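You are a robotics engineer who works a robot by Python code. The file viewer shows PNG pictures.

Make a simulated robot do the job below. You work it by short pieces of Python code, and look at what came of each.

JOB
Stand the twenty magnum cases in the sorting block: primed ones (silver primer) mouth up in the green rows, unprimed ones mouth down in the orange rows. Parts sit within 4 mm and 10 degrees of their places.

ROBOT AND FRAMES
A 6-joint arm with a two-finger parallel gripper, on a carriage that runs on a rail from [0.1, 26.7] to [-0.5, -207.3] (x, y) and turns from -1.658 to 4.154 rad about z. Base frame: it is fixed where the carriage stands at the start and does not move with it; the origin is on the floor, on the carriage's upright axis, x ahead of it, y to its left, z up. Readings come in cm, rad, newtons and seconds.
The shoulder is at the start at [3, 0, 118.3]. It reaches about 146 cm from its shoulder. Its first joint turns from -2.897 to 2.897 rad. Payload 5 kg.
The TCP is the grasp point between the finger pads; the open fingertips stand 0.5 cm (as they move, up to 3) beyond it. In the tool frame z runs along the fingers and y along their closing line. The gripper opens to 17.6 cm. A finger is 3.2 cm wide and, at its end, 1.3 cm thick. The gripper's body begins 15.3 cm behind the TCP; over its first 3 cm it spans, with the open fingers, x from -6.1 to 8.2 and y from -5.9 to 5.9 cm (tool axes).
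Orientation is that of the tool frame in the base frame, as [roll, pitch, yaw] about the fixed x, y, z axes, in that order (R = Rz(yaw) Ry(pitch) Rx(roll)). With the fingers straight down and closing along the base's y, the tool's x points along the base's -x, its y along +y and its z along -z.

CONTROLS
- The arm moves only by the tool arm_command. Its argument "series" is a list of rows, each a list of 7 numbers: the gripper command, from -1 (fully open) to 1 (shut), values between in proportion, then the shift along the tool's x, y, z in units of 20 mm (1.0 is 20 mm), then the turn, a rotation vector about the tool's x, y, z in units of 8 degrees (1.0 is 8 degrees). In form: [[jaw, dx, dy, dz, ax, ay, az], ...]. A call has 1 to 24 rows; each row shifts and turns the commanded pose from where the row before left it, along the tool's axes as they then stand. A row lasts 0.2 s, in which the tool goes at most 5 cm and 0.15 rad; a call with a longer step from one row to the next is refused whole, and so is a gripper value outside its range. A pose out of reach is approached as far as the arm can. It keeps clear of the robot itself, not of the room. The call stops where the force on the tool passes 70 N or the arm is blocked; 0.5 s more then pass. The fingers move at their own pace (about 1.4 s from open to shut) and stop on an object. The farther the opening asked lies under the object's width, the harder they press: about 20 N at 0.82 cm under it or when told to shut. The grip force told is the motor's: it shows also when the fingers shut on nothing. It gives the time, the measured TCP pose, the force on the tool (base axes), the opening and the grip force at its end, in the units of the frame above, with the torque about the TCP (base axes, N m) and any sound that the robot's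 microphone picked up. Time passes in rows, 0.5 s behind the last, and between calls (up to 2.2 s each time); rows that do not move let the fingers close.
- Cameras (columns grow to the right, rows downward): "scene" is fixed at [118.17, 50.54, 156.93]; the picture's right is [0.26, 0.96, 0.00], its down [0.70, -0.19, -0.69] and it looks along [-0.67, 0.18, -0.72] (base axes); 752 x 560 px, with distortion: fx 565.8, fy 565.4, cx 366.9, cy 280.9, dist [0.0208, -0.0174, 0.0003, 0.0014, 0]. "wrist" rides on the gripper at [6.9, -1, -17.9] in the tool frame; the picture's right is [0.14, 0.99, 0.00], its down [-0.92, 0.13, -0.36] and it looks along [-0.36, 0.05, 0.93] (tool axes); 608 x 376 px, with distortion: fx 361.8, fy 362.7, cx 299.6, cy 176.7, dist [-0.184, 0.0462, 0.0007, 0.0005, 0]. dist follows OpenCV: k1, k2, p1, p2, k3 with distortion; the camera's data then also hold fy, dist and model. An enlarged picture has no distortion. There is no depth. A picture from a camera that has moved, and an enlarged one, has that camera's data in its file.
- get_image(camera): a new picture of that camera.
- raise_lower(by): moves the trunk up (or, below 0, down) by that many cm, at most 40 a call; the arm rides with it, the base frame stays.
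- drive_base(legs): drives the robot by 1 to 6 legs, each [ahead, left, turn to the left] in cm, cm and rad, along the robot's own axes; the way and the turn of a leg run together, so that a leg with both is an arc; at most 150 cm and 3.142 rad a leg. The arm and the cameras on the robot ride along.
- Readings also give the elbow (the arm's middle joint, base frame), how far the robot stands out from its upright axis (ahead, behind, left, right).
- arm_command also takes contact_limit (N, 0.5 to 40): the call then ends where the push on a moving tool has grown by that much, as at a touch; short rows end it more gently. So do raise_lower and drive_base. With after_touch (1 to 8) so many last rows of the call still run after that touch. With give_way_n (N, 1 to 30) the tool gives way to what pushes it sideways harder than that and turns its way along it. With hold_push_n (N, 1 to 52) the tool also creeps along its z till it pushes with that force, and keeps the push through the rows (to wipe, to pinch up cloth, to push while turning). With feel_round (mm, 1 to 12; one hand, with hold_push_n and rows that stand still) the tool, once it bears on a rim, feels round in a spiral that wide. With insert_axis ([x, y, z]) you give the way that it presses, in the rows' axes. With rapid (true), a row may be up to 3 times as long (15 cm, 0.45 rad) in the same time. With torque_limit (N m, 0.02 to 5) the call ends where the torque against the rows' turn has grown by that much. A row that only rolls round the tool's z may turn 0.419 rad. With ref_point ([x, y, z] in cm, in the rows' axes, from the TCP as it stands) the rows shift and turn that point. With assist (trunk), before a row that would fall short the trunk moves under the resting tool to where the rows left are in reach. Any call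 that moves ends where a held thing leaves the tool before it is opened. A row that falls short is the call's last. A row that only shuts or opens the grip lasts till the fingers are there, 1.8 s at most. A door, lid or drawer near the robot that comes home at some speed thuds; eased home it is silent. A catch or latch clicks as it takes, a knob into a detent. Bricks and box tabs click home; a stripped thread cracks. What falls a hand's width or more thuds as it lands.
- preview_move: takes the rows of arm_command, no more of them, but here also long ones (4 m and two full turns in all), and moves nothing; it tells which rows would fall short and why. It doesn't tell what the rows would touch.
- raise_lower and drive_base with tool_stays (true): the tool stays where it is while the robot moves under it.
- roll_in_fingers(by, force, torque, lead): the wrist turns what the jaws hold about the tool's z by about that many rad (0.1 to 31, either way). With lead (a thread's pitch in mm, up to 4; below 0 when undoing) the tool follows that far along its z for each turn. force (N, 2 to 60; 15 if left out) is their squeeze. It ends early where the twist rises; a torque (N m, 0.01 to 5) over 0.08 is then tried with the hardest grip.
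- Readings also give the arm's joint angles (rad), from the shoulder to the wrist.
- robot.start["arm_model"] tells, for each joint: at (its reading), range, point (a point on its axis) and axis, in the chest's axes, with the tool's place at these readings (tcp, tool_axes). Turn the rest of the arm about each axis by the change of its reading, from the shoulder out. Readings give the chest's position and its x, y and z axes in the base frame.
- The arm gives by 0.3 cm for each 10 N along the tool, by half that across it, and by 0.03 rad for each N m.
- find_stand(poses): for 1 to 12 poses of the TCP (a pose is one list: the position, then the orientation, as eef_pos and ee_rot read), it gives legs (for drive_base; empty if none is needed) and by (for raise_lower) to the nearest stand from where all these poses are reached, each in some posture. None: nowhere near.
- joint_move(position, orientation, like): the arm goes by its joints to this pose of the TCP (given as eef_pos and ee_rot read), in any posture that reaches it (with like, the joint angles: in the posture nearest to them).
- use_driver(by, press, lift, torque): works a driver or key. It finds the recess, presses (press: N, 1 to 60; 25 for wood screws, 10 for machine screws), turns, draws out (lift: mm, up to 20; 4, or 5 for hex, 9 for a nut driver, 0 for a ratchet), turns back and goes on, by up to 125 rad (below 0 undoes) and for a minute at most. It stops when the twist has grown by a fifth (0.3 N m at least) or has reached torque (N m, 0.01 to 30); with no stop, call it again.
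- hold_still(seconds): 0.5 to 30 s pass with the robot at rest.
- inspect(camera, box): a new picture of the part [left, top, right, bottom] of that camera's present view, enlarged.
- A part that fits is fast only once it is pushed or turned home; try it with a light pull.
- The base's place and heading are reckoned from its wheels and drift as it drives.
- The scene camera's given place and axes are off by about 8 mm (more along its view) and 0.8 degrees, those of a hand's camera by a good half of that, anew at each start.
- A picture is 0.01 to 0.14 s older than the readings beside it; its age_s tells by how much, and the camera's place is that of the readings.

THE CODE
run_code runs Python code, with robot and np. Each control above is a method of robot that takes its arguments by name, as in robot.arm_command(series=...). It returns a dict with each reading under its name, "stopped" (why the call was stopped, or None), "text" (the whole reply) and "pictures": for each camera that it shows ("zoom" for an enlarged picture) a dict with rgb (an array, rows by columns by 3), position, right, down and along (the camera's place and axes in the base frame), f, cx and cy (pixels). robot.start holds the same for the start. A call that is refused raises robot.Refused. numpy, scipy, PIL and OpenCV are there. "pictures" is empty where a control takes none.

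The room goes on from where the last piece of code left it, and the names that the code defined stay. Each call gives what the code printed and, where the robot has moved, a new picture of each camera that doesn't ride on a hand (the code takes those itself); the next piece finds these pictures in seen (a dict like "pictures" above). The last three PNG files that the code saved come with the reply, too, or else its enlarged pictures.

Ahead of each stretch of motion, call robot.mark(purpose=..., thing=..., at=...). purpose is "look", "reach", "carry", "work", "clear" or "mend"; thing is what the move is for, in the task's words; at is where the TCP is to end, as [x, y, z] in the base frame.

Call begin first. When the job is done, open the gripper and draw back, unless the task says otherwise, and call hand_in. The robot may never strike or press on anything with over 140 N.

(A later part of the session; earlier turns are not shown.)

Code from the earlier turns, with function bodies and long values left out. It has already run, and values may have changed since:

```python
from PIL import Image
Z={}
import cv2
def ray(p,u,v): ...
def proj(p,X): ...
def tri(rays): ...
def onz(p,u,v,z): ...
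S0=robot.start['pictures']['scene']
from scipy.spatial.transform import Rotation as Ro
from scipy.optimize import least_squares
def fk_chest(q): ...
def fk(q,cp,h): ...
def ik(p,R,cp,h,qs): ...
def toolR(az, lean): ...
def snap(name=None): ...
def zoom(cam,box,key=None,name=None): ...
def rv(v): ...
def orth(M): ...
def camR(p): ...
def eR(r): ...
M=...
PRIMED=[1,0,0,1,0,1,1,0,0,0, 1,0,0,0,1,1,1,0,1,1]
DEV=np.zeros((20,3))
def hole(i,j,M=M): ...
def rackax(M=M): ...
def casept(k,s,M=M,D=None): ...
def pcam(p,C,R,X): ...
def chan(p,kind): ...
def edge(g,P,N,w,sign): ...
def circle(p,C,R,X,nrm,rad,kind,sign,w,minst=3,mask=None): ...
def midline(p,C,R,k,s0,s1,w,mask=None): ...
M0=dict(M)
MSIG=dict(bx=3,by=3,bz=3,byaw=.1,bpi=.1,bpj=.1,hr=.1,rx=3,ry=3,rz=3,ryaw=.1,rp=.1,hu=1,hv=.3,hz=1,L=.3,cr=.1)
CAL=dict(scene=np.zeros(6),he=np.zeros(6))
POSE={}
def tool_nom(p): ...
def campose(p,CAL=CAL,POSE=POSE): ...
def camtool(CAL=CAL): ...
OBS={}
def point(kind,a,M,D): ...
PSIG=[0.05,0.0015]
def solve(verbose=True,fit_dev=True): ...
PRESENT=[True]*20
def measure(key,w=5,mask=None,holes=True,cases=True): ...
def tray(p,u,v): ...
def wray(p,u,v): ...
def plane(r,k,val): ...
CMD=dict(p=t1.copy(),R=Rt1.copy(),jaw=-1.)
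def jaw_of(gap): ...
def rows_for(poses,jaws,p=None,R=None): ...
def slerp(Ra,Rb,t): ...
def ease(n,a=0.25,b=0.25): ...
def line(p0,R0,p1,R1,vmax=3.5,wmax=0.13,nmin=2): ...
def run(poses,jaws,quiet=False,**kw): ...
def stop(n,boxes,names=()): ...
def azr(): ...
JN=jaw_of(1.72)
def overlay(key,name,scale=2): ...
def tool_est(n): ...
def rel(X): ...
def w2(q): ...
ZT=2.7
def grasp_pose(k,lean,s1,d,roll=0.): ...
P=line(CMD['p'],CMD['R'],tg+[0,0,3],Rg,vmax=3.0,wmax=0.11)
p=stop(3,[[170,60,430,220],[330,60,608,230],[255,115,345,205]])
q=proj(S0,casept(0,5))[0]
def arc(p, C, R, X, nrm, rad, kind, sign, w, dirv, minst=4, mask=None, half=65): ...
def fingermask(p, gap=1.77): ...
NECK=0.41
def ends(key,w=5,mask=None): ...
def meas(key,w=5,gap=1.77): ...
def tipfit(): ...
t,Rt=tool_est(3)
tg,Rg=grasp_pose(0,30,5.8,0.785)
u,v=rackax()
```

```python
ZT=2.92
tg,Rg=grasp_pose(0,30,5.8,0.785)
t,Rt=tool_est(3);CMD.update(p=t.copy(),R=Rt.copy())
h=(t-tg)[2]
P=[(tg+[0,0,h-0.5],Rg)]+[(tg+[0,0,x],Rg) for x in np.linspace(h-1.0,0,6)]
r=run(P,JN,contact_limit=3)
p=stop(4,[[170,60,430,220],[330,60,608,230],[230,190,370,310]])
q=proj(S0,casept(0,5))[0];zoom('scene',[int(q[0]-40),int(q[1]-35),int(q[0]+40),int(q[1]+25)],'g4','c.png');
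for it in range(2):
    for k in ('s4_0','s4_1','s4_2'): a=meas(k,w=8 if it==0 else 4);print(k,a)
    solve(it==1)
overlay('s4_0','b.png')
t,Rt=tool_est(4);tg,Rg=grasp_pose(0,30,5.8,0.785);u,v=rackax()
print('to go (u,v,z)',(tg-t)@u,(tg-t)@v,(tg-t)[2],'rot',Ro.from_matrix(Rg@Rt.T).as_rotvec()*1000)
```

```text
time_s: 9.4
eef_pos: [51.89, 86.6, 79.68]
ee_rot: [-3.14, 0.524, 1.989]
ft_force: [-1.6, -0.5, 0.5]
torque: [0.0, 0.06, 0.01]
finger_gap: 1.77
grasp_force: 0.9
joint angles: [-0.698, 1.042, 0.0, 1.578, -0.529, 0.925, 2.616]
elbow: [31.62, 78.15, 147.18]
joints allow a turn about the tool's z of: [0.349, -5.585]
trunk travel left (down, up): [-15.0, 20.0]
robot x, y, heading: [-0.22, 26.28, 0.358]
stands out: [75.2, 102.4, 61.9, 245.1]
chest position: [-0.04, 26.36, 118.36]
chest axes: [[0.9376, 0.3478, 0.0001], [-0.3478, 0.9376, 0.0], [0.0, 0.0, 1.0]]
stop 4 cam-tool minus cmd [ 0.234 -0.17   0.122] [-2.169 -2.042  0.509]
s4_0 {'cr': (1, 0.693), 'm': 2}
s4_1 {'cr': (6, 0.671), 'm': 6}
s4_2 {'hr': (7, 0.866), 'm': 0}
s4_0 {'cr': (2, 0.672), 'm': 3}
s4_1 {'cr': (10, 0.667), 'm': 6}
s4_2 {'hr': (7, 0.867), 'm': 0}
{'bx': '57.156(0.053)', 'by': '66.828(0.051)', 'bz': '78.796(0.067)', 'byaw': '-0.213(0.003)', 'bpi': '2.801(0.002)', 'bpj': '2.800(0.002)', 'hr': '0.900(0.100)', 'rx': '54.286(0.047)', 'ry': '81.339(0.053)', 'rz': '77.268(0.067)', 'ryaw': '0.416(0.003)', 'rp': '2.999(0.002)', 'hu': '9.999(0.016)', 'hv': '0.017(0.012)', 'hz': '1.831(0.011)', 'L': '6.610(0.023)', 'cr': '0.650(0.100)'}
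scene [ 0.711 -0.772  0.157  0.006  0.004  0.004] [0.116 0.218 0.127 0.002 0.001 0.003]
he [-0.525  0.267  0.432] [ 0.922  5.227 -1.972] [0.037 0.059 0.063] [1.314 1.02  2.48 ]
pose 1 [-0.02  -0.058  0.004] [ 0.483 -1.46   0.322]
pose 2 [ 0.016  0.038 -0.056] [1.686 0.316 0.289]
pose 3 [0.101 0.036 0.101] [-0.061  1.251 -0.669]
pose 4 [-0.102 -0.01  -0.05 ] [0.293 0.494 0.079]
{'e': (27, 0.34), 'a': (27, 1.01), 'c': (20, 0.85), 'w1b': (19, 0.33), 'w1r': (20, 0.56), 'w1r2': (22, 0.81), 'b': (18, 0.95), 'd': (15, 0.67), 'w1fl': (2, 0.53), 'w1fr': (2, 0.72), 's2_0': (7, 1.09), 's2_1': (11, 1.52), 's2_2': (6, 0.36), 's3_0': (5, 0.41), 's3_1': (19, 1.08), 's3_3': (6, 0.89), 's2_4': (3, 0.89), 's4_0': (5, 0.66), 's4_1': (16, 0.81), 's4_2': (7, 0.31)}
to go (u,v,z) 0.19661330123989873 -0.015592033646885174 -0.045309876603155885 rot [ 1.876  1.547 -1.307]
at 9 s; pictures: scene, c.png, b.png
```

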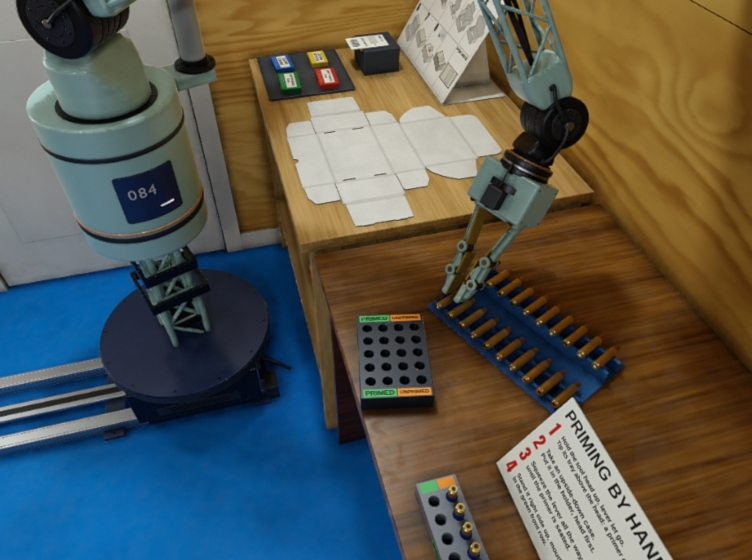

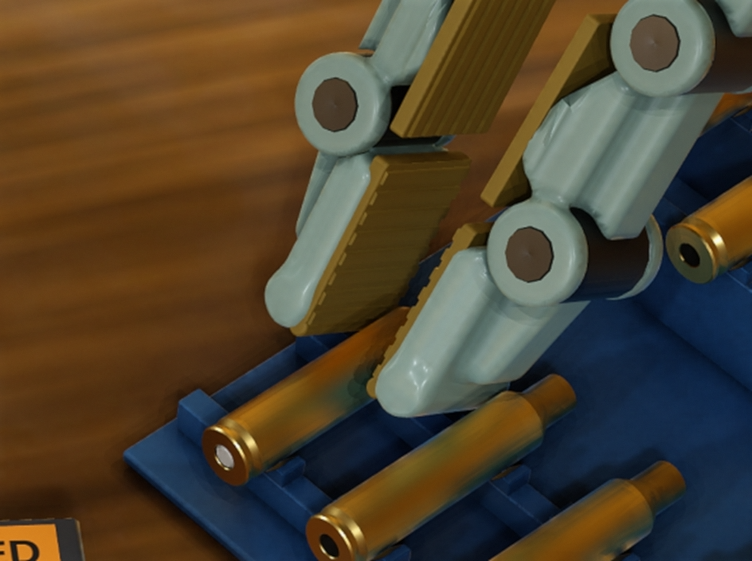

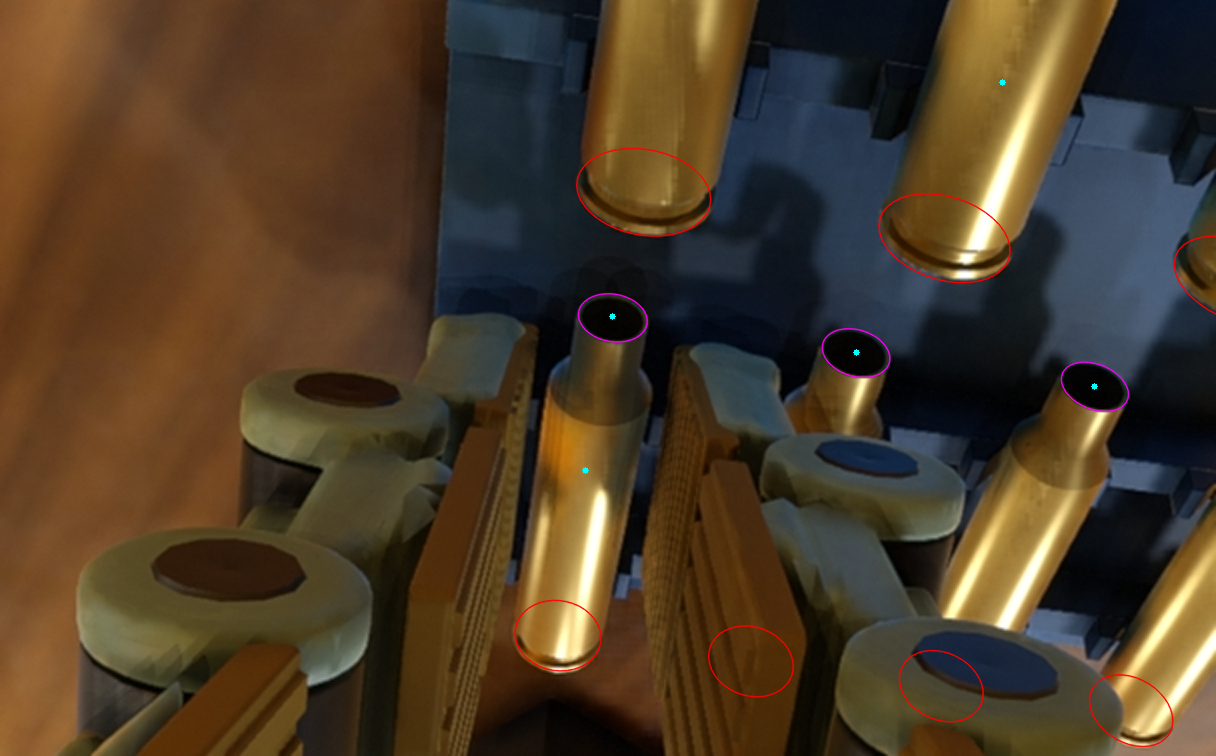

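```python
print(CMD['p'],t)
CMD.update(p=t.copy(),R=Rt.copy())
p2=t+0.2*u
robot.mark(purpose='reach',thing='primed magnum case',at=[float(x) for x in p2])
r=run([(p2,Rt),(p2,Rt),(p2,Rt)],[JN,JN,1.])
p=stop(5,[[170,60,430,220],[330,60,608,230],[230,190,370,310],[250,110,350,230]],[None,None,None,'a.png'])
q=proj(S0,casept(0,5))[0];zoom('scene',[int(q[0]-40),int(q[1]-35),int(q[0]+40),int(q[1]+25)],'g5','c.png');
PRESENT[0]=False
for it in range(2):
    for k in ('s5_0','s5_1','s5_2'): a=meas(k,w=8 if it==0 else 4,gap=1.2)
    solve(False)
print(POSE[5]);Z['s5_0']['present']=[True]*20;overlay('s5_0','b.png');Z['s5_0']['present']=list(PRESENT)
t5,Rt5=tool_est(5);tg,Rg=grasp_pose(0,30,5.8,0.785)
print('to go (u,v,z)',(tg-t5)@u,(tg-t5)@v,(tg-t5)[2],'rot',Ro.from_matrix(Rg@Rt5.T).as_rotvec()*1000)
```

```text
[51.874 86.759 79.786] [52.006 86.579 79.857]
time_s: 10.6
eef_pos: [51.91, 86.8, 79.8]
ee_rot: [3.137, 0.521, 1.984]
ft_force: [-0.3, 0.3, 0.7]
mean force: [-0.23, -0.09, 0.67]
torque: [0.0, -0.04, 0.03]
finger_gap: 1.32
grasp_force: 19.9
joint angles: [-0.7, 1.042, 0.0, 1.58, -0.531, 0.918, 2.621]
elbow: [31.6, 77.88, 147.11]
joints allow a turn about the tool's z of: [0.349, -5.585]
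trunk travel left (down, up): [-15.0, 20.0]
robot x, y, heading: [-0.22, 26.28, 0.358]
stands out: [75.2, 102.4, 61.9, 245.1]
chest position: [-0.04, 26.36, 118.36]
chest axes: [[0.9376, 0.3478, 0.0], [-0.3478, 0.9376, 0.0], [0.0, 0.0, 1.0]]
stop 5 cam-tool minus cmd [ 0.08   0.014 -0.085] [ 7.375 -2.893 -0.968]
[-0.038  0.03  -0.006  0.     0.001  0.001]
to go (u,v,z) -0.04063174515739414 -0.07282081842602466 0.050499819259499645 rot [-5.514  3.917 -0.932]
at 11 s; pictures: scene, a.png, c.png, b.png
```

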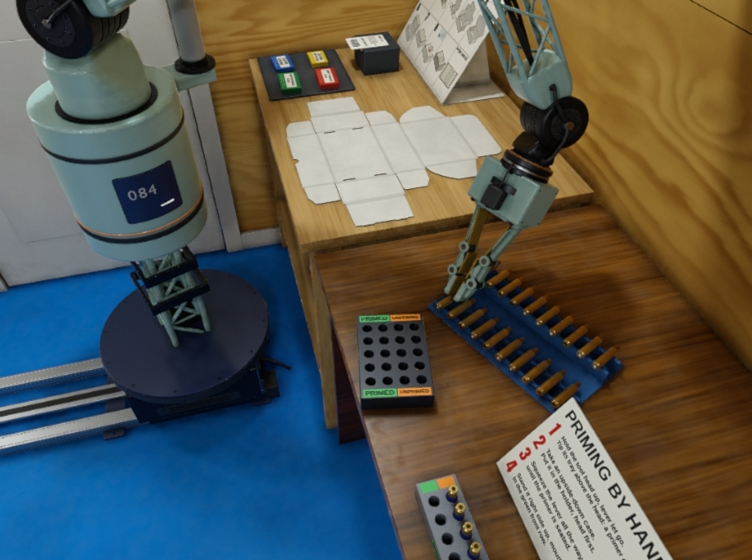

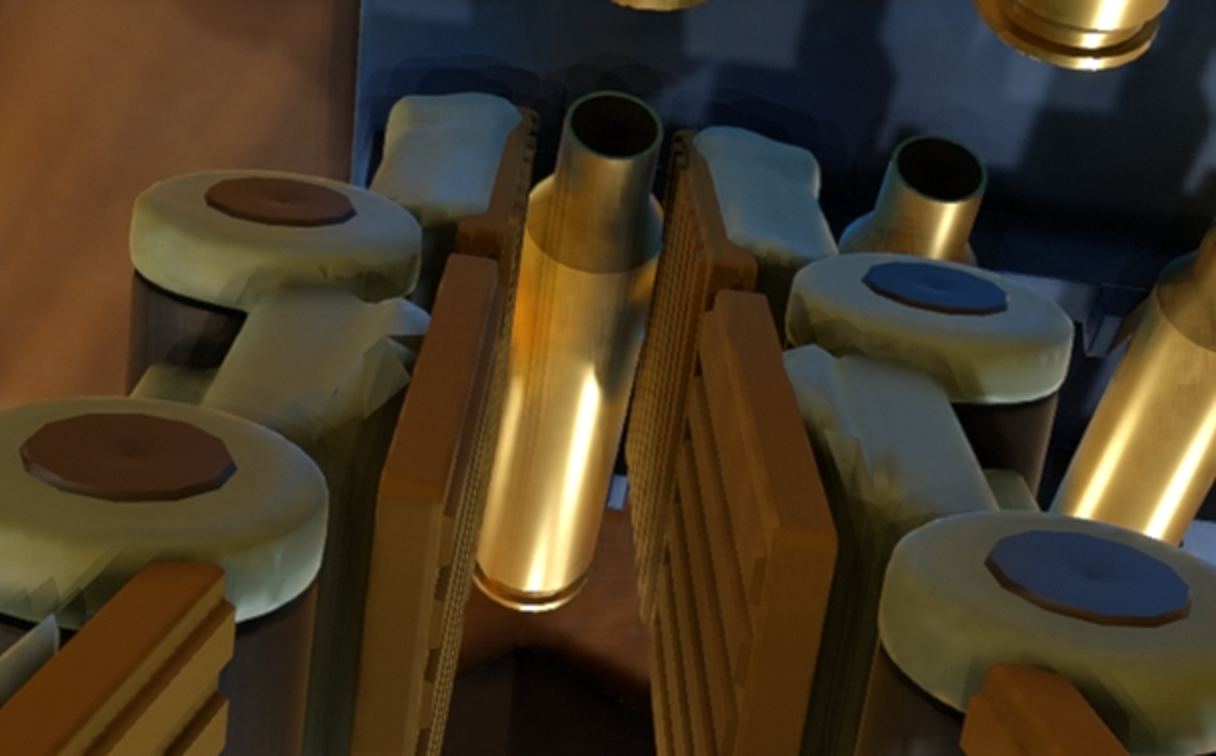

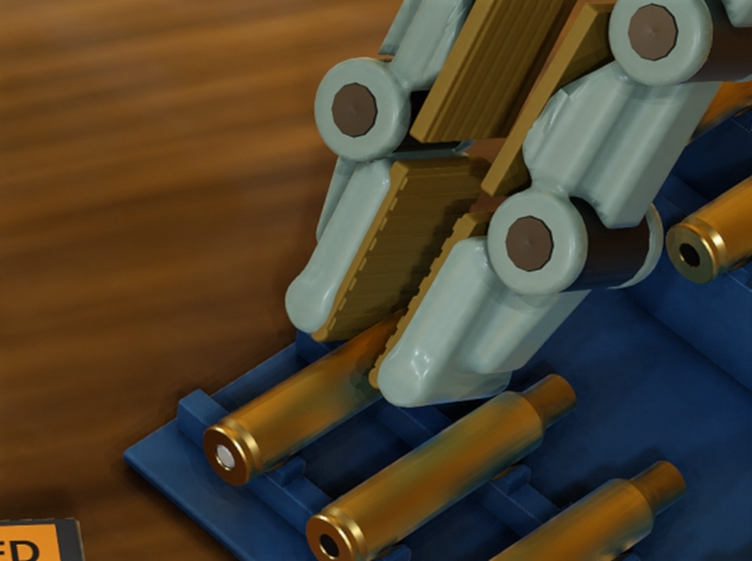

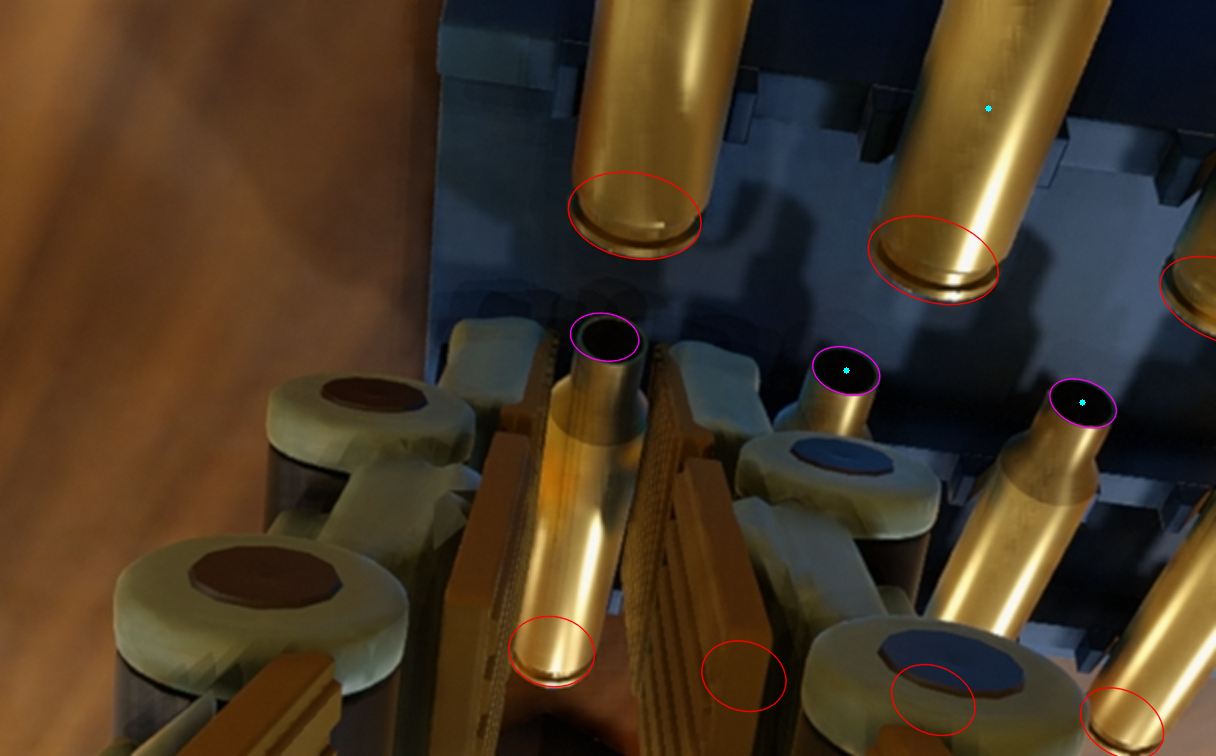

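```python
ZTAB=M['bz']-3.4
def w2k(key,q): return wray(Z[key],q[0]/2-.25,q[1]/2-.25)
cb,e=tri([wray(Z['f'],251,288),w2k('s3_4',(688,262))]);print('card foot',cb,e)
cb2,e=tri([w2k('w1r2',(50,675)),w2k('s3_4',(1093,102))]);print('card back',cb2,e)
ct=plane(wray(Z['f'],452,116),0,(cb[0]+cb2[0])/2);print('card top',ct, 'len',np.linalg.norm(ct-cb))
o,d=wray(Z['f'],452,116);o1,d1=w2k('s3_4',(688,262));_,d2=w2k('s3_4',(1190,690));n=np.cross(d1,d2);print('by edge plane',o+d*((o1-o)@n)/(d@n))
def sray(u_,v_):
    o,d=ray(S0,u_,v_);return o+CAL['scene'][:3],rv(CAL['scene'][3:])@d
print('wall',plane(sray(600,205),2,ZTAB),plane(sray(750,368),2,ZTAB))
print('pins',[plane(tray(Z['s2_2'],a/2-.25,b/2-.25),0,2.0) for a,b in ((300,165),(916,247),(157,380),(1058,495))])
print('table', plane(wray(Z['e'],152,533),2,ZTAB),plane(wray(Z['e'],150,476),2,M['bz']),plane(wray(Z['e'],520,518),2,ZTAB),plane(wray(Z['e'],527,460),2,M['bz']))
```

```text
card foot [85.364 79.622 75.775] [np.float64(0.03291414371789153), np.float64(0.03291414371789651)]
card back [85.366 91.295 75.473] [np.float64(0.07976944112313178), np.float64(0.07976944112312494)]
card top [85.365 88.253 90.643] len 17.192193135120664
by edge plane [85.421 88.189 90.754]
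wall [ 32.744 129.029  75.395] [ 80.06  129.778  75.395]
pins [array([ 2.   , -2.562, -2.44 ]), array([ 2.   ,  2.495, -2.38 ]), array([ 2.   , -2.675, -7.213]), array([ 2.   ,  2.615, -7.176])]
table [70.815 62.115 75.395] [70.821 62.057 78.795] [73.348 73.797 75.395] [73.316 73.722 78.795]
at 11 s; pictures: none, as the robot has not moved
```

```python
def boxpts(x0,x1,y0,y1,z0,z1,st=0.6):
    g=[np.linspace(a,b,max(2,int(np.ceil(abs(b-a)/st))+1)) for a,b in ((x0,x1),(y0,y1),(z0,z1))]
    X=np.stack(np.meshgrid(*g,indexing='ij'),-1);m=np.zeros(X.shape[:3],bool);m[[0,-1]]=True;m[:,[0,-1]]=True;m[:,:,[0,-1]]=True
    return X[m]
_HP={}
def handpts(gap):
    key=round(gap,1)
    if key in _HP: return _HP[key]
    g=gap/2;F=[boxpts(-1.6,1.6,g,g+1.3,-1.4,ZT,0.3),boxpts(-.7,.7,g+1.3,g+1.9,-1.4,1.9,.4),boxpts(-1.6,1.6,g,g+2.4,-7,-1.6)]
    th=np.linspace(0,2*np.pi,12,endpoint=False)
    for y,z in ((g+1.65,-2.4),(g+1.8,-7.2)): F.append(np.array([[x,y+1.25*np.cos(a),z+1.25*np.sin(a)] for x in(-2,-1,0,1,2) for a in th]))
    Pp=boxpts(-1.6,1.6,-1.1,1.1,-15.3,-8,1.);Pp[:,1]+=g+1.8+(-8-Pp[:,2])/7.3*(4.0-g-1.8);F.append(Pp)
    F=np.vstack(F);F=np.vstack([F,F*[1,-1,1],boxpts(-6.1,6.1,-5.9,5.9,-26,-15.3,1.5),boxpts(6,9.5,-3.5,2.5,-24,-15.3,1.5),boxpts(-7,7,-7,7,-41,-26,3)])
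    _HP[key]=F;return F
def dbox(P,lo,hi):
    q=np.maximum(np.array(lo)-P,P-np.array(hi));return np.linalg.norm(np.maximum(q,0),axis=1)+np.minimum(q.max(1),0)
def dcyl(a,r,a0,a1,rad):
    q=np.c_[r-rad,np.maximum(a0-a,a-a1)];return np.linalg.norm(np.maximum(q,0),axis=1)+np.minimum(q.max(1),0)
DEPTH=2.9
def clear(P,present,filled,skip=None):
    u,v=rackax();O=np.array([M['rx'],M['ry'],M['rz']]);Q=np.c_[(P-O)@u,(P-O)@v,P[:,2]-O[2]];out={}
    out['table']=dbox(P,[32,62,60],[140,130,ZTAB]).min();out['wall']=(129.3-P[:,1]).min()
    out['plate']=dbox(Q,[-.5,-2.3,-2],[15.5,29.3,-1.5]).min()
    out['rail']=min(dbox(Q,[s0+10*r,-2.1,-2],[s0+.55+10*r,29.1,-.23+r*M['hz']]).min() for r in (0,1) for s0 in (.8,4.18))
    d=[9]
    for k in range(20):
        if present[k] and k!=skip:
            r,n=divmod(k,10);rr=np.hypot(Q[:,1]-3*n,Q[:,2]-r*M['hz']);a=Q[:,0]-10*r;d.append(min(dcyl(a,rr,0,5.6,.66).min(),dcyl(a,rr,5,6.61,.42).min()))
    out['lying']=min(d)
    c,s=np.cos(M['byaw']),np.sin(M['byaw']);B=P-hole(0,0);B=np.c_[B[:,0]*c+B[:,1]*s,-B[:,0]*s+B[:,1]*c,B[:,2]]
    out['block']=dbox(B,[-3.3,-1.8,-3.4],[14.5,10.2,0]).min();d=[9]
    for (i,j) in filled:
        rr=np.hypot(B[:,0]-2.8*i,B[:,1]-2.8*j);top=6.61-DEPTH
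        d.append(dcyl(B[:,2],rr,-1,top,.67).min() if j>1 else min(dcyl(B[:,2],rr,-1,top-1,.66).min(),dcyl(B[:,2],rr,-1,top,.42).min()))
    out['standing']=min(d)
    e=np.array([0,8.57,15.05])/17.32;n=np.array([0,-e[2],e[1]]);K=P-[85.4,79.6,75.7]
    out['card']=min(dbox(np.c_[K[:,0],K@e,K@n],[0,0,-.4],[28,17.4,0]).min(),dbox(P,[87,86,75],[112,91.5,87]).min())
    out['grey']=dbox(P,[85.5,65.5,75],[108,73,84]).min()
    return out
def casepts(Hh,Hm):
    a=(Hm-Hh)/np.linalg.norm(Hm-Hh);e1=np.cross(a,[0,1,0]);e1/=np.linalg.norm(e1);e2=np.cross(a,e1);th=np.linspace(0,2*np.pi,10,endpoint=False)
    return np.array([Hh+a*s+r*(np.cos(t)*e1+np.sin(t)*e2) for s,r in ((0,.67),(1.3,.66),(2.7,.66),(4,.66),(5.4,.65),(6.6,.42)) for t in th])
def check(poses,pts,present,filled,skip=None,start=None):
    res={};L=([start] if start else [])+list(poses);full=[L[0]] if not start else []
    for a,b in zip(L[:-1],L[1:]): full+=[((a[0]+b[0])/2,slerp(a[1],b[1],.5)),b]
    for p,R in full:
        for k,x in clear(p+pts@R.T,present,filled,skip).items(): res[k]=min(res.get(k,99),x)
    return {k:round(float(x),2) for k,x in res.items() if x<3}
def rounded(W,rad):
    W=[np.array(w,float) for w in W];out=[W[0]]
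    for i in range(1,len(W)-1):
        a,b,c=W[i-1],W[i],W[i+1];la,lb=np.linalg.norm(a-b),np.linalg.norm(c-b)
        ra=min(rad[i-1][0],la*(1 if i==1 else .5));rb=min(rad[i-1][1],lb*(1 if i==len(W)-2 else .5))
        s,e=b+(a-b)*ra/la,b+(c-b)*rb/lb
        out+=[(1-t)**2*s+2*t*(1-t)*b+t*t*e for t in np.linspace(0,1,25)]
    out.append(W[-1]);out=np.array(out);l=np.r_[0,np.cumsum(np.linalg.norm(np.diff(out,axis=0),axis=1))]
    s=np.linspace(0,l[-1],400);return np.c_[[np.interp(s,l,out[:,k]) for k in range(3)]].T,s
def sweep(W,rad,R0,R1,ref,l0,l1,vmax=3.6,wmax=0.135,v0=1.0,v1=0.6,acc=0.9):
    # the point ref (tool axes) follows the rounded way W; the turn runs from l0 after the start to l1 before the end
    E,s=rounded(W,rad);x=np.clip((s-l0)/(s[-1]-l0-l1),0,1);a=.2
    f=np.where(x<a,x*x/(2*a),np.where(x>1-a,1-a-(1-x)**2/(2*a),x-a/2))/(1-a)
    w=Ro.from_matrix(R0.T@R1).as_rotvec();Rs=R0@Ro.from_rotvec(np.outer(f,w)).as_matrix();Pp=E-Rs@ref
    vl=np.minimum(vmax,np.minimum(np.sqrt(v0**2+2*acc*s),np.sqrt(v1**2+2*acc*(s[-1]-s))))[1:]
    dt=np.maximum(np.maximum(np.diff(s)/vl,np.linalg.norm(np.diff(Pp,axis=0),axis=1)/4.3),np.diff(f)*np.linalg.norm(w)/wmax)
    T=np.r_[0,np.cumsum(dt)];n=int(np.ceil(T[-1]));out=[]
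    for t in np.linspace(0,T[-1],n+1)[1:]:
        ff=np.interp(t,T,f);R=R0@rv(ff*w);out.append((np.array([np.interp(t,T,E[:,k]) for k in range(3)])-R@ref,R))
    return out
UP=np.array([0,0,1.])
def inhand(k,t,Rt): return Rt.T@(casept(k,0)-t),Rt.T@(casept(k,M['L'])-t)
def place_R(Hh,Hm,primed,az=None):
    az=np.degrees(M['byaw'])+135 if az is None else az
    a=(Hm-Hh)/np.linalg.norm(Hm-Hh)*(1 if primed else -1);y=np.array([0,1.,0]);y=y-a*(a@y);y/=np.linalg.norm(y)
    yw=toolR(az,0)[:,1];return np.c_[UP,yw,np.cross(UP,yw)]@np.c_[a,y,np.cross(a,y)].T
def carry_path(k,ij,t,Rt,Hh,Hm,hov=0.7):
    pr=PRIMED[k];E=Hh if pr else Hm;R1=place_R(Hh,Hm,pr);E0=t+Rt@E;E1=hole(*ij)+hov*UP;zs=M['bz']+6.0
    return sweep([E0,[*E0[:2],zs+.5],[*E1[:2],zs],E1],[(4.5,5),(3,3)],Rt,R1,E,1.8,1.5),E,R1
def lowest(R): return min((R@np.array([x,y,ZT]))[2] for x in(-1.6,1.6) for y in (-2,2))
GP={}
for k in range(20): GP[k]=(30,5.8,0.74,0) if PRIMED[k] else (-45,1.98,0.72,0)
GP[16]=(28,5.8,0.69,0);GP[18]=(23,5.8,0.60,0);GP[19]=(18,5.8,0.50,0)
GP[7]=(-40,1.9,0.72,0);GP[8]=(-35,1.85,0.72,0);GP[9]=(-28,1.8,0.7,0);GP[17]=(-40,1.9,.72,0)
ORDER=[0,1,10,2,3,4,5,11,6,12,19,13,14,7,15,8,16,17,18,9]
GH=[(i,1) for i in range(5)]+[(i,0) for i in range(5)];OH=[(i,2) for i in range(4,-1,-1)]+[(i,3) for i in range(4,-1,-1)]
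TARGET={k:(GH if PRIMED[k] else OH)[n//2] for n,k in enumerate(ORDER)}
def survey():
    pres=[True]*20;fil={};cp=np.array([-0.04,26.36,118.36])
    for k in ORDER:
        tg,Rg=grasp_pose(k,*GP[k]);Hh,Hm=inhand(k,tg,Rg);ij=TARGET[k]
        q,e=ik(tg,Rg,cp,.355,[-.5,1,0,1,0,1,1.5])
        print(k,'P' if PRIMED[k] else 'U',ij,'ik %.2f'%e,q[[3,6]],'grasp',check([(tg,Rg)],handpts(1.75),pres,fil,k))
        pres[k]=False;P,E,R1=carry_path(k,ij,tg,Rg,Hh,Hm)
        c1=check(P,handpts(1.3),pres,fil);c2=check(P,casepts(Hh,Hm),pres,fil)
        pf=P[-1][0].copy();pf[2]=M['bz']+0.3-lowest(R1);q,e=ik(pf,R1,cp,.355,[0,1,0,1.5,0,1,1.5])
        print('     rows',len(P),'hand',c1,'case',c2);print('     insert %.2f'%(M['bz']-(pf+R1@E)[2]),'ik %.2f'%e,q[[5,6]],check([(pf,R1)],handpts(2.3),pres,fil));fil[ij]=k
survey()
```

```text
0 P (0, 1) ik 0.00 [1.575 2.615] grasp {'table': 1.14, 'plate': 0.76, 'rail': 0.12, 'lying': -0.03}
     rows 16 hand {'table': 2.51, 'plate': 2.13, 'rail': 1.3, 'lying': 0.6} case {'table': 2.58, 'plate': 2.2, 'rail': 0.94, 'lying': 1.97, 'block': 0.7}
     insert 2.73 ik 0.00 [1.126 0.206] {'block': 0.3}
1 U (4, 2) ik 0.00 [1.905 0.301] grasp {'table': 1.16, 'plate': 0.78, 'rail': 0.13, 'lying': 0.02, 'block': 2.47}
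     rows 17 hand {'table': 2.54, 'plate': 2.16, 'rail': 1.1, 'lying': 0.58} case {'table': 2.59, 'plate': 2.21, 'rail': 0.95, 'lying': 1.98, 'block': 0.72}
     insert 2.07 ik 0.00 [0.996 2.63 ] {'block': 0.3}
10 P (1, 1) ik 0.00 [1.392 2.588] grasp {'table': 2.97, 'plate': 2.61, 'rail': 0.12, 'lying': -0.03}
     rows 16 hand {'rail': 1.39, 'lying': 0.65, 'standing': 2.11} case {'rail': 1.04, 'lying': 2.0, 'block': 0.7, 'standing': 1.47}
     insert 2.73 ik 0.00 [1.153 0.257] {'block': 0.3, 'standing': 0.69}
2 U (3, 2) ik 0.00 [1.833 0.38 ] grasp {'table': 1.16, 'plate': 0.78, 'rail': 0.13, 'lying': 0.02}
     rows 16 hand {'table': 2.63, 'plate': 2.25, 'rail': 1.17, 'lying': 0.64, 'standing': 1.57} case {'table': 2.68, 'plate': 2.3, 'rail': 1.04, 'lying': 2.03, 'block': 0.72, 'standing': 1.48}
     insert 2.07 ik 0.00 [0.993 2.661] {'block': 0.3, 'standing': 0.59}
3 P (2, 1) ik 0.00 [1.353 2.493] grasp {'table': 1.14, 'plate': 0.76, 'rail': 0.11, 'lying': -0.03}
     rows 16 hand {'table': 2.55, 'plate': 2.18, 'rail': 1.33, 'lying': 0.63, 'standing': 1.49} case {'table': 2.62, 'plate': 2.25, 'rail': 0.99, 'lying': 1.99, 'block': 0.7, 'standing': 1.48}
     insert 2.73 ik 0.00 [1.18  0.301] {'block': 0.3, 'standing': 0.42}
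4 U (2, 2) ik 0.00 [1.68  0.532] grasp {'table': 1.16, 'plate': 0.78, 'rail': 0.12, 'lying': 0.01}
     rows 16 hand {'table': 2.62, 'plate': 2.24, 'rail': 1.16, 'lying': 0.62, 'standing': 1.58} case {'table': 2.67, 'plate': 2.29, 'rail': 1.03, 'lying': 2.0, 'block': 0.72, 'standing': 1.48}
     insert 2.06 ik 0.00 [0.985 2.704] {'block': 0.3, 'standing': 0.45}
5 P (3, 1) ik 0.00 [1.176 2.41 ] grasp {'table': 1.14, 'plate': 0.76, 'rail': 0.1, 'lying': -0.02}
     rows 16 hand {'table': 2.59, 'plate': 2.21, 'rail': 1.35, 'lying': 0.65, 'standing': 1.5} case {'table': 2.66, 'plate': 2.28, 'rail': 1.02, 'lying': 2.0, 'block': 0.7, 'standing': 1.18}
     insert 2.72 ik 0.00 [1.211 0.352] {'block': 0.3, 'standing': 0.42}
11 U (1, 2) ik 0.00 [1.877 0.373] grasp {'table': 2.99, 'plate': 2.61, 'rail': 0.12, 'lying': 0.01}
     rows 17 hand {'rail': 1.11, 'lying': 0.57, 'standing': 1.58} case {'rail': 0.97, 'lying': 1.96, 'block': 0.72, 'standing': 1.48}
     insert 2.06 ik 0.00 [0.982 2.73 ] {'block': 0.3, 'standing': 0.45}
6 P (4, 1) ik 0.00 [1.075 2.367] grasp {'table': 1.14, 'plate': 0.76, 'rail': 0.09, 'lying': -0.01}
     rows 16 hand {'table': 2.61, 'plate': 2.23, 'rail': 1.37, 'lying': 0.68, 'standing': 1.88} case {'table': 2.68, 'plate': 2.3, 'rail': 1.04, 'lying': 2.01, 'block': 0.7, 'standing': 1.17}
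     insert 2.71 ik 0.00 [1.244 0.401] {'block': 0.3, 'standing': 0.57}
12 U (0, 2) ik 0.00 [1.805 0.451] grasp {'table': 2.99, 'plate': 2.61, 'rail': 0.12, 'lying': 0.01}
     rows 17 hand {'rail': 1.1, 'lying': 0.57, 'standing': 1.58} case {'rail': 0.96, 'lying': 1.96, 'block': 0.72, 'standing': 1.48}
     insert 2.07 ik 0.00 [0.981 2.753] {'block': 0.3, 'standing': 0.59}
19 P (0, 0) ik 0.00 [0.566 2.164] grasp {'wall': 2.68, 'plate': 2.85, 'rail': 0.09, 'lying': 0.12}
     rows 18 hand {'wall': 2.68, 'rail': 1.41, 'lying': 0.76, 'standing': 1.6} case {'rail': 0.98, 'lying': 2.01, 'block': 0.7, 'standing': 1.39}
     insert 2.45 ik 0.00 [1.324 0.149] {'block': 0.3, 'standing': 0.53}
13 U (4, 3) ik 0.00 [1.73  0.529] grasp {'table': 2.99, 'plate': 2.61, 'rail': 0.12, 'lying': 0.01}
     rows 17 hand {'rail': 1.13, 'lying': 0.59, 'standing': 1.46} case {'rail': 1.0, 'lying': 1.99, 'block': 0.72, 'standing': 1.48}
     insert 2.07 ik 0.00 [1.031 2.591] {'block': 0.3, 'standing': 0.44}
14 P (1, 0) ik 0.00 [1.056 2.436] grasp {'table': 2.97, 'wall': 1.46, 'plate': 2.61, 'rail': 0.1, 'lying': -0.03}
     rows 17 hand {'wall': 1.46, 'rail': 1.33, 'lying': 0.61, 'standing': 1.74} case {'rail': 0.98, 'lying': 1.97, 'block': 0.7, 'standing': 1.38}
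     insert 2.73 ik 0.00 [1.15  0.233] {'block': 0.3, 'standing': 0.44}
7 U (3, 3) ik 0.00 [1.43  0.834] grasp {'table': 1.16, 'plate': 0.78, 'rail': 0.16, 'lying': 0.02}
     rows 16 hand {'table': 2.64, 'plate': 2.26, 'rail': 1.12, 'lying': 0.65, 'block': 2.95, 'standing': 1.43} case {'table': 2.69, 'plate': 2.31, 'rail': 1.05, 'lying': 2.03, 'block': 0.72, 'standing': 1.48}
     insert 1.95 ik 0.00 [1.105 2.666] {'block': 0.3, 'standing': 0.44}
15 P (2, 0) ik 0.00 [0.949 2.394] grasp {'table': 2.97, 'wall': 0.27, 'plate': 2.61, 'rail': 0.1, 'lying': -0.02}
     rows 17 hand {'wall': 0.27, 'rail': 1.34, 'lying': 0.63, 'standing': 1.74} case {'rail': 1.0, 'lying': 1.98, 'block': 0.7, 'standing': 1.37}
     insert 2.72 ik 0.00 [1.179 0.284] {'block': 0.3, 'standing': 0.44}
8 U (2, 3) ik 0.00 [1.334 1.002] grasp {'table': 1.16, 'plate': 0.78, 'rail': 0.14, 'lying': 0.02, 'card': 2.24}
     rows 17 hand {'table': 2.55, 'plate': 2.17, 'rail': 1.02, 'lying': 0.6, 'block': 2.83, 'standing': 1.4, 'card': 2.65} case {'table': 2.6, 'plate': 2.22, 'rail': 0.96, 'lying': 1.99, 'block': 0.72, 'standing': 1.48}
     insert 1.83 ik 0.00 [1.185 2.723] {'block': 0.3, 'standing': 0.44}
16 P (3, 0) ik 0.00 [0.86  2.343] grasp {'wall': 0.2, 'plate': 2.66, 'rail': 0.1, 'lying': 0.01}
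     rows 17 hand {'wall': 0.2, 'rail': 1.38, 'lying': 0.67, 'standing': 1.72} case {'rail': 1.02, 'lying': 1.99, 'block': 0.7, 'standing': 1.37}
     insert 2.67 ik 0.00 [1.243 0.32 ] {'block': 0.3, 'standing': 0.46}
17 U (1, 3) ik 0.00 [1.391 0.931] grasp {'table': 2.99, 'plate': 2.61, 'rail': 0.15, 'lying': 0.01}
     rows 17 hand {'rail': 1.08, 'lying': 0.59, 'block': 2.96, 'standing': 1.43} case {'rail': 1.0, 'lying': 1.97, 'block': 0.72, 'standing': 1.48}
     insert 1.96 ik 0.00 [1.102 2.717] {'block': 0.3, 'standing': 0.44}
18 P (4, 0) ik 0.00 [0.65  2.231] grasp {'wall': 0.76, 'plate': 2.75, 'rail': 0.08}
     rows 17 hand {'wall': 0.76, 'rail': 1.44, 'standing': 1.98} case {'rail': 1.05, 'block': 0.7, 'standing': 1.35}
     insert 2.54 ik 0.00 [1.359 0.351] {'block': 0.3, 'standing': 0.88}
9 U (0, 3) ik 0.00 [1.221 1.223] grasp {'table': 1.18, 'plate': 0.8, 'rail': 0.16, 'card': 0.45}
     rows 17 hand {'table': 2.61, 'plate': 2.23, 'rail': 1.05, 'block': 2.68, 'standing': 1.39, 'card': 0.92} case {'table': 2.64, 'plate': 2.26, 'rail': 1.0, 'block': 0.72, 'standing': 1.48}
     insert 1.68 ik 0.00 [1.303 2.791] {'rail': 2.11, 'block': 0.3, 'standing': 0.61}
at 11 s; pictures: none, as the robot has not moved
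```

```python
Hh,Hm=inhand(0,t5,Rt5);Hh[1]=0;Hm[1]=0;print(Hh,Hm)
CMD.update(p=t5.copy(),R=Rt5.copy())
P,E,R1=carry_path(0,(0,1),t5,Rt5,Hh,Hm,hov=0.9)
print(robot.preview_move(series=rows_for(P,[1.]*len(P)))['text'])
robot.mark(purpose='carry',thing='primed magnum case',at=[float(x) for x in P[-1][0]-3.5*UP])
r=run(P,1.)
p=stop(6,[[150,60,450,300],[250,110,350,230]],['a.png','b.png'])
q=proj(S0,hole(0,1)+2*UP)[0];zoom('scene',[int(q[0]-50),int(q[1]-40),int(q[0]+50),int(q[1]+35)],'g6','c.png');
```

```text
[-3.894  0.     5.103] [1.847 0.    1.815]
every row is in reach
time_s: 14.2
eef_pos: [59.08, 67.6, 85.52]
ee_rot: [-3.132, -1.054, 2.135]
ft_force: [0.2, -0.1, -1.8]
torque: [0.05, 0.02, -0.05]
finger_gap: 1.32
grasp_force: 19.5
joint angles: [0.138, 1.051, 0.0, 1.861, 1.107, 1.147, 0.243]
elbow: [60.36, 39.65, 146.6]
joints allow a turn about the tool's z of: [2.618, -3.142]
trunk travel left (down, up): [-15.0, 20.0]
robot x, y, heading: [-0.21, 26.28, 0.356]
stands out: [82.4, 102.4, 40.9, 245.1]
chest position: [-0.03, 26.36, 118.36]
chest axes: [[0.9376, 0.3477, -0.0001], [-0.3477, 0.9376, 0.0], [0.0001, 0.0, 1.0]]
stop 6 cam-tool minus cmd [ 0.218  0.023 -0.047] [ 0.248  3.367 -1.837]
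at 14 s; pictures: scene, a.png, b.png, c.png
```

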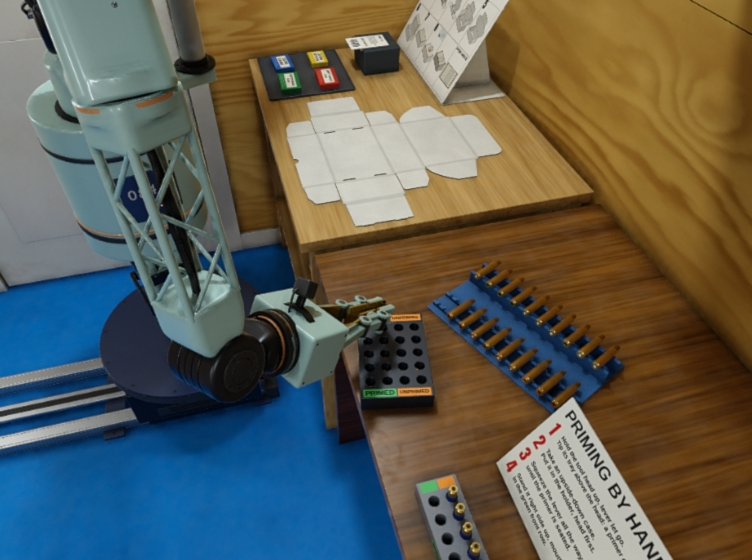

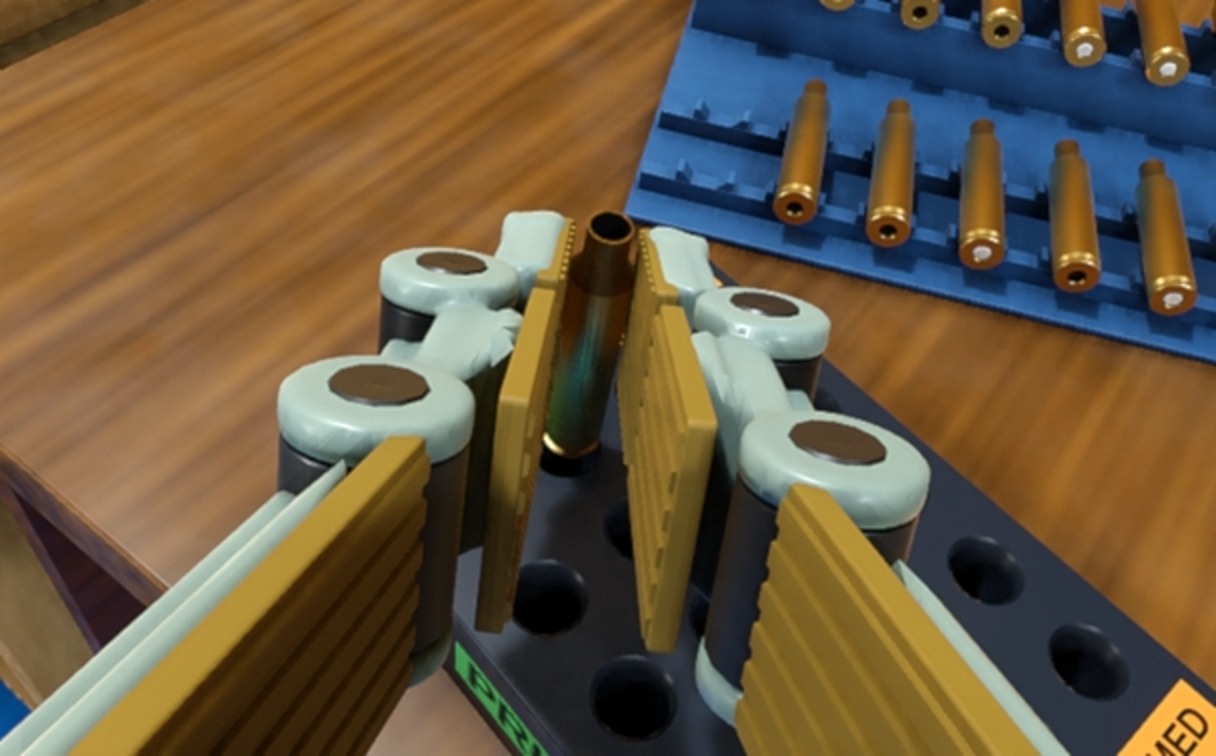

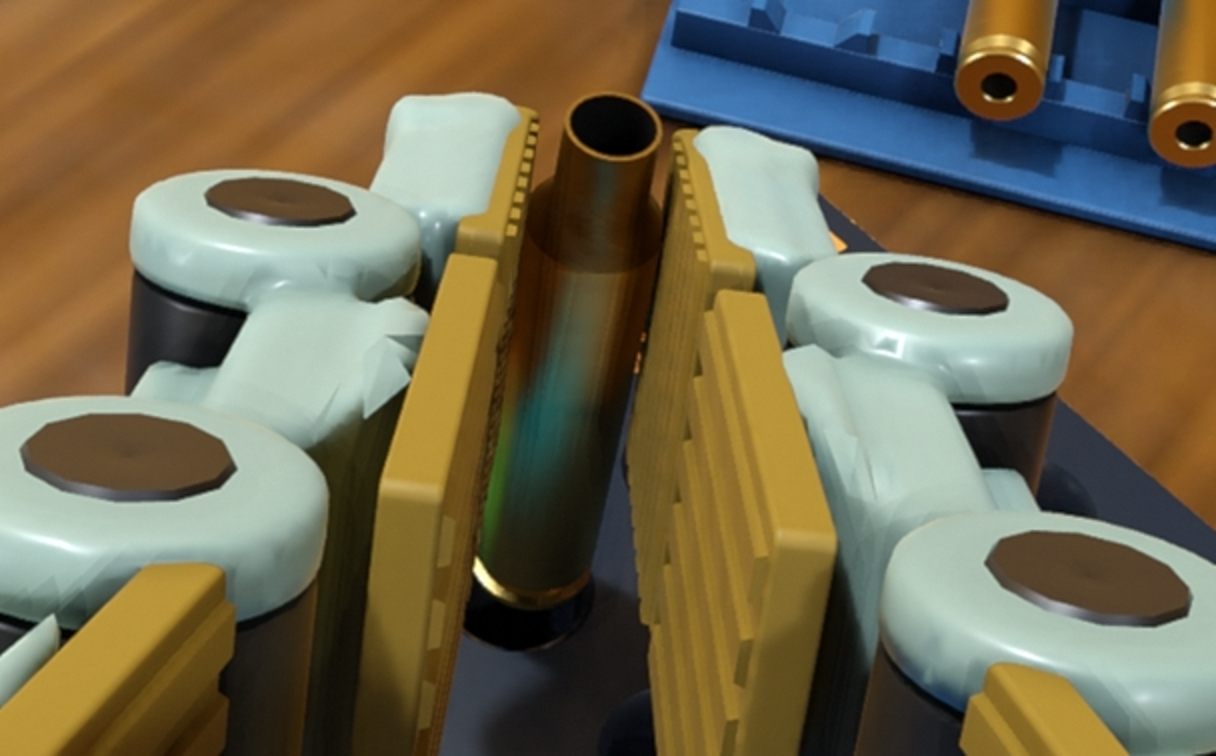

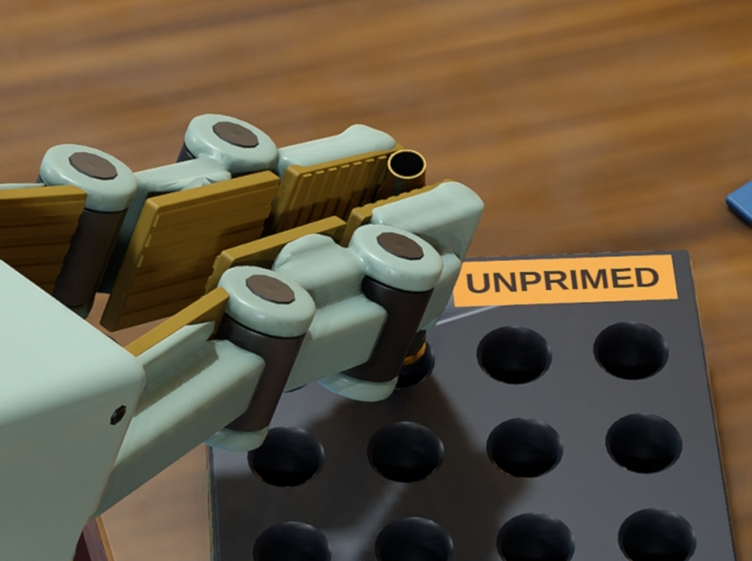

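```python
for key,b in (('s6_2',[310,0,608,185]),('s6_3',[230,200,490,376])):
    z=zoom('wrist',b,key);z['stop']=6
for it in range(2):
    for k in ('s6_0','s6_2','s6_3'): a=meas(k,w=8 if it==0 else 4,gap=1.32);print(k,a)
    solve(it==1)
overlay('s6_0','a.png');overlay('s6_3','b.png')
t6,Rt6=tool_est(6);t5,Rt5=tool_est(5);Hh,Hm=inhand(0,t5,Rt5);print(Hh,Hm);Hh[1]=Hm[1]=0
print('head-hole',t6+Rt6@Hh-hole(0,1),'mouth-hole',t6+Rt6@Hm-hole(0,1))
Ct,Rc=camtool();print('pred wrist',(pcam(Z['s6_1'],Ct,Rc,np.array([Hh,Hm]))+.25)*2,'pred scene',pcam(Z['g6'],*campose(Z['g6']),t6+np.array([Hh,Hm])@Rt6.T))
C,R=campose(Z['s6_1']);a=Rt6@(Hm-Hh)/6.61
ow=circle(Z['s6_1'],C,R,t6+Rt6@Hm,a,.36,'lum',1,6);os_=circle(Z['g6'],*campose(Z['g6']),t6+Rt6@Hm,a,.36,'lum',1,6);print(ow,os_)
X,e=tri([wray(Z['s6_1'],*ow[0]),wray(Z['g6'],*os_[0])]);print('mouth tri - hole',X-hole(0,1),e)
print('scene holes', [circle(Z['g6'],*campose(Z['g6']),hole(*ij),UP,.88,'log',1,5)[0]-pcam(Z['g6'],*campose(Z['g6']),hole(*ij))[0] for ij in ((0,3),(1,2))])
print(CMD['p'],t6,tool_nom(Z['s6'])[0])
```

```text
s6_0 {'cr': (7, 0.69), 'pr': (8, 0.273), 'm': 0}
s6_2 {'cr': (22, 0.688), 'pr': (18, 0.262), 'm': 0}
s6_3 {'m': 0}
s6_0 {'cr': (10, 0.691), 'pr': (8, 0.245), 'm': 0}
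s6_2 {'cr': (21, 0.68), 'pr': (18, 0.253), 'm': 0}
s6_3 {'m': 0}
{'bx': '57.130(0.041)', 'by': '66.837(0.038)', 'bz': '78.869(0.043)', 'byaw': '-0.215(0.001)', 'bpi': '2.800(0.002)', 'bpj': '2.800(0.002)', 'hr': '0.900(0.100)', 'rx': '54.296(0.039)', 'ry': '81.341(0.042)', 'rz': '77.353(0.043)', 'ryaw': '0.414(0.002)', 'rp': '2.999(0.002)', 'hu': '10.000(0.016)', 'hv': '0.018(0.012)', 'hz': '1.821(0.010)', 'L': '6.616(0.023)', 'cr': '0.650(0.100)'}
scene [ 0.693 -0.852  0.192  0.006  0.005  0.002] [0.092 0.163 0.114 0.001 0.001 0.001]
he [-0.546  0.295  0.382] [1.02  5.637 0.233] [0.033 0.04  0.045] [0.795 0.868 1.317]
pose 1 [-0.039 -0.049  0.016] [ 0.845 -2.006  0.338]
pose 2 [ 0.019  0.032 -0.05 ] [1.389 0.156 0.326]
pose 3 [0.109 0.023 0.115] [-0.449  1.02  -0.618]
pose 4 [-0.088 -0.022 -0.033] [-0.082  0.517  0.043]
pose 5 [-0.036  0.029  0.01 ] [-0.398  0.486  0.87 ]
pose 6 [ 0.031 -0.008 -0.06 ] [ 0.939  2.039 -1.069]
{'e': (27, 0.37), 'a': (27, 1.08), 'c': (20, 0.89), 'w1b': (19, 0.36), 'w1r': (20, 0.56), 'w1r2': (22, 0.84), 'b': (18, 0.96), 'd': (15, 0.69), 'w1fl': (2, 0.63), 'w1fr': (2, 0.71), 's2_0': (7, 1.14), 's2_1': (11, 1.51), 's2_2': (6, 0.31), 's3_0': (5, 0.38), 's3_1': (19, 1.09), 's3_3': (6, 0.92), 's2_4': (3, 0.91), 's4_0': (5, 0.55), 's4_1': (16, 0.74), 's4_2': (7, 0.28), 's5_0': (3, 0.43), 's5_1': (17, 0.75), 's5_2': (7, 1.04), 's6_0': (18, 0.52), 's6_2': (39, 0.63)}
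[-3.906 -0.091  5.04 ] [ 1.834 -0.063  1.75 ]
head-hole [ 0.28  -0.044  0.751] mouth-hole [ 0.317 -0.054  7.366]
pred wrist [[536.546 561.308]
 [609.463 121.536]] pred scene [[399.1   347.029]
 [406.437 161.121]]
(array([306.267,  62.281]), np.float64(0.3766077529478609), np.float64(0.15377086251951055)) (array([406.51 , 163.446]), np.float64(0.37319919632418297), np.float64(0.048369196373965806))
mouth tri - hole [ 0.368 -0.066  7.357] [np.float64(0.007025530073733301), np.float64(0.007025530073725444)]
scene holes [array([0.129, 0.374]), array([-0.005,  0.442])]
[59.103 67.458 85.61 ] [59.351 67.473 85.504] [59.321 67.481 85.564]
at 14 s; pictures: a.png, b.png
```

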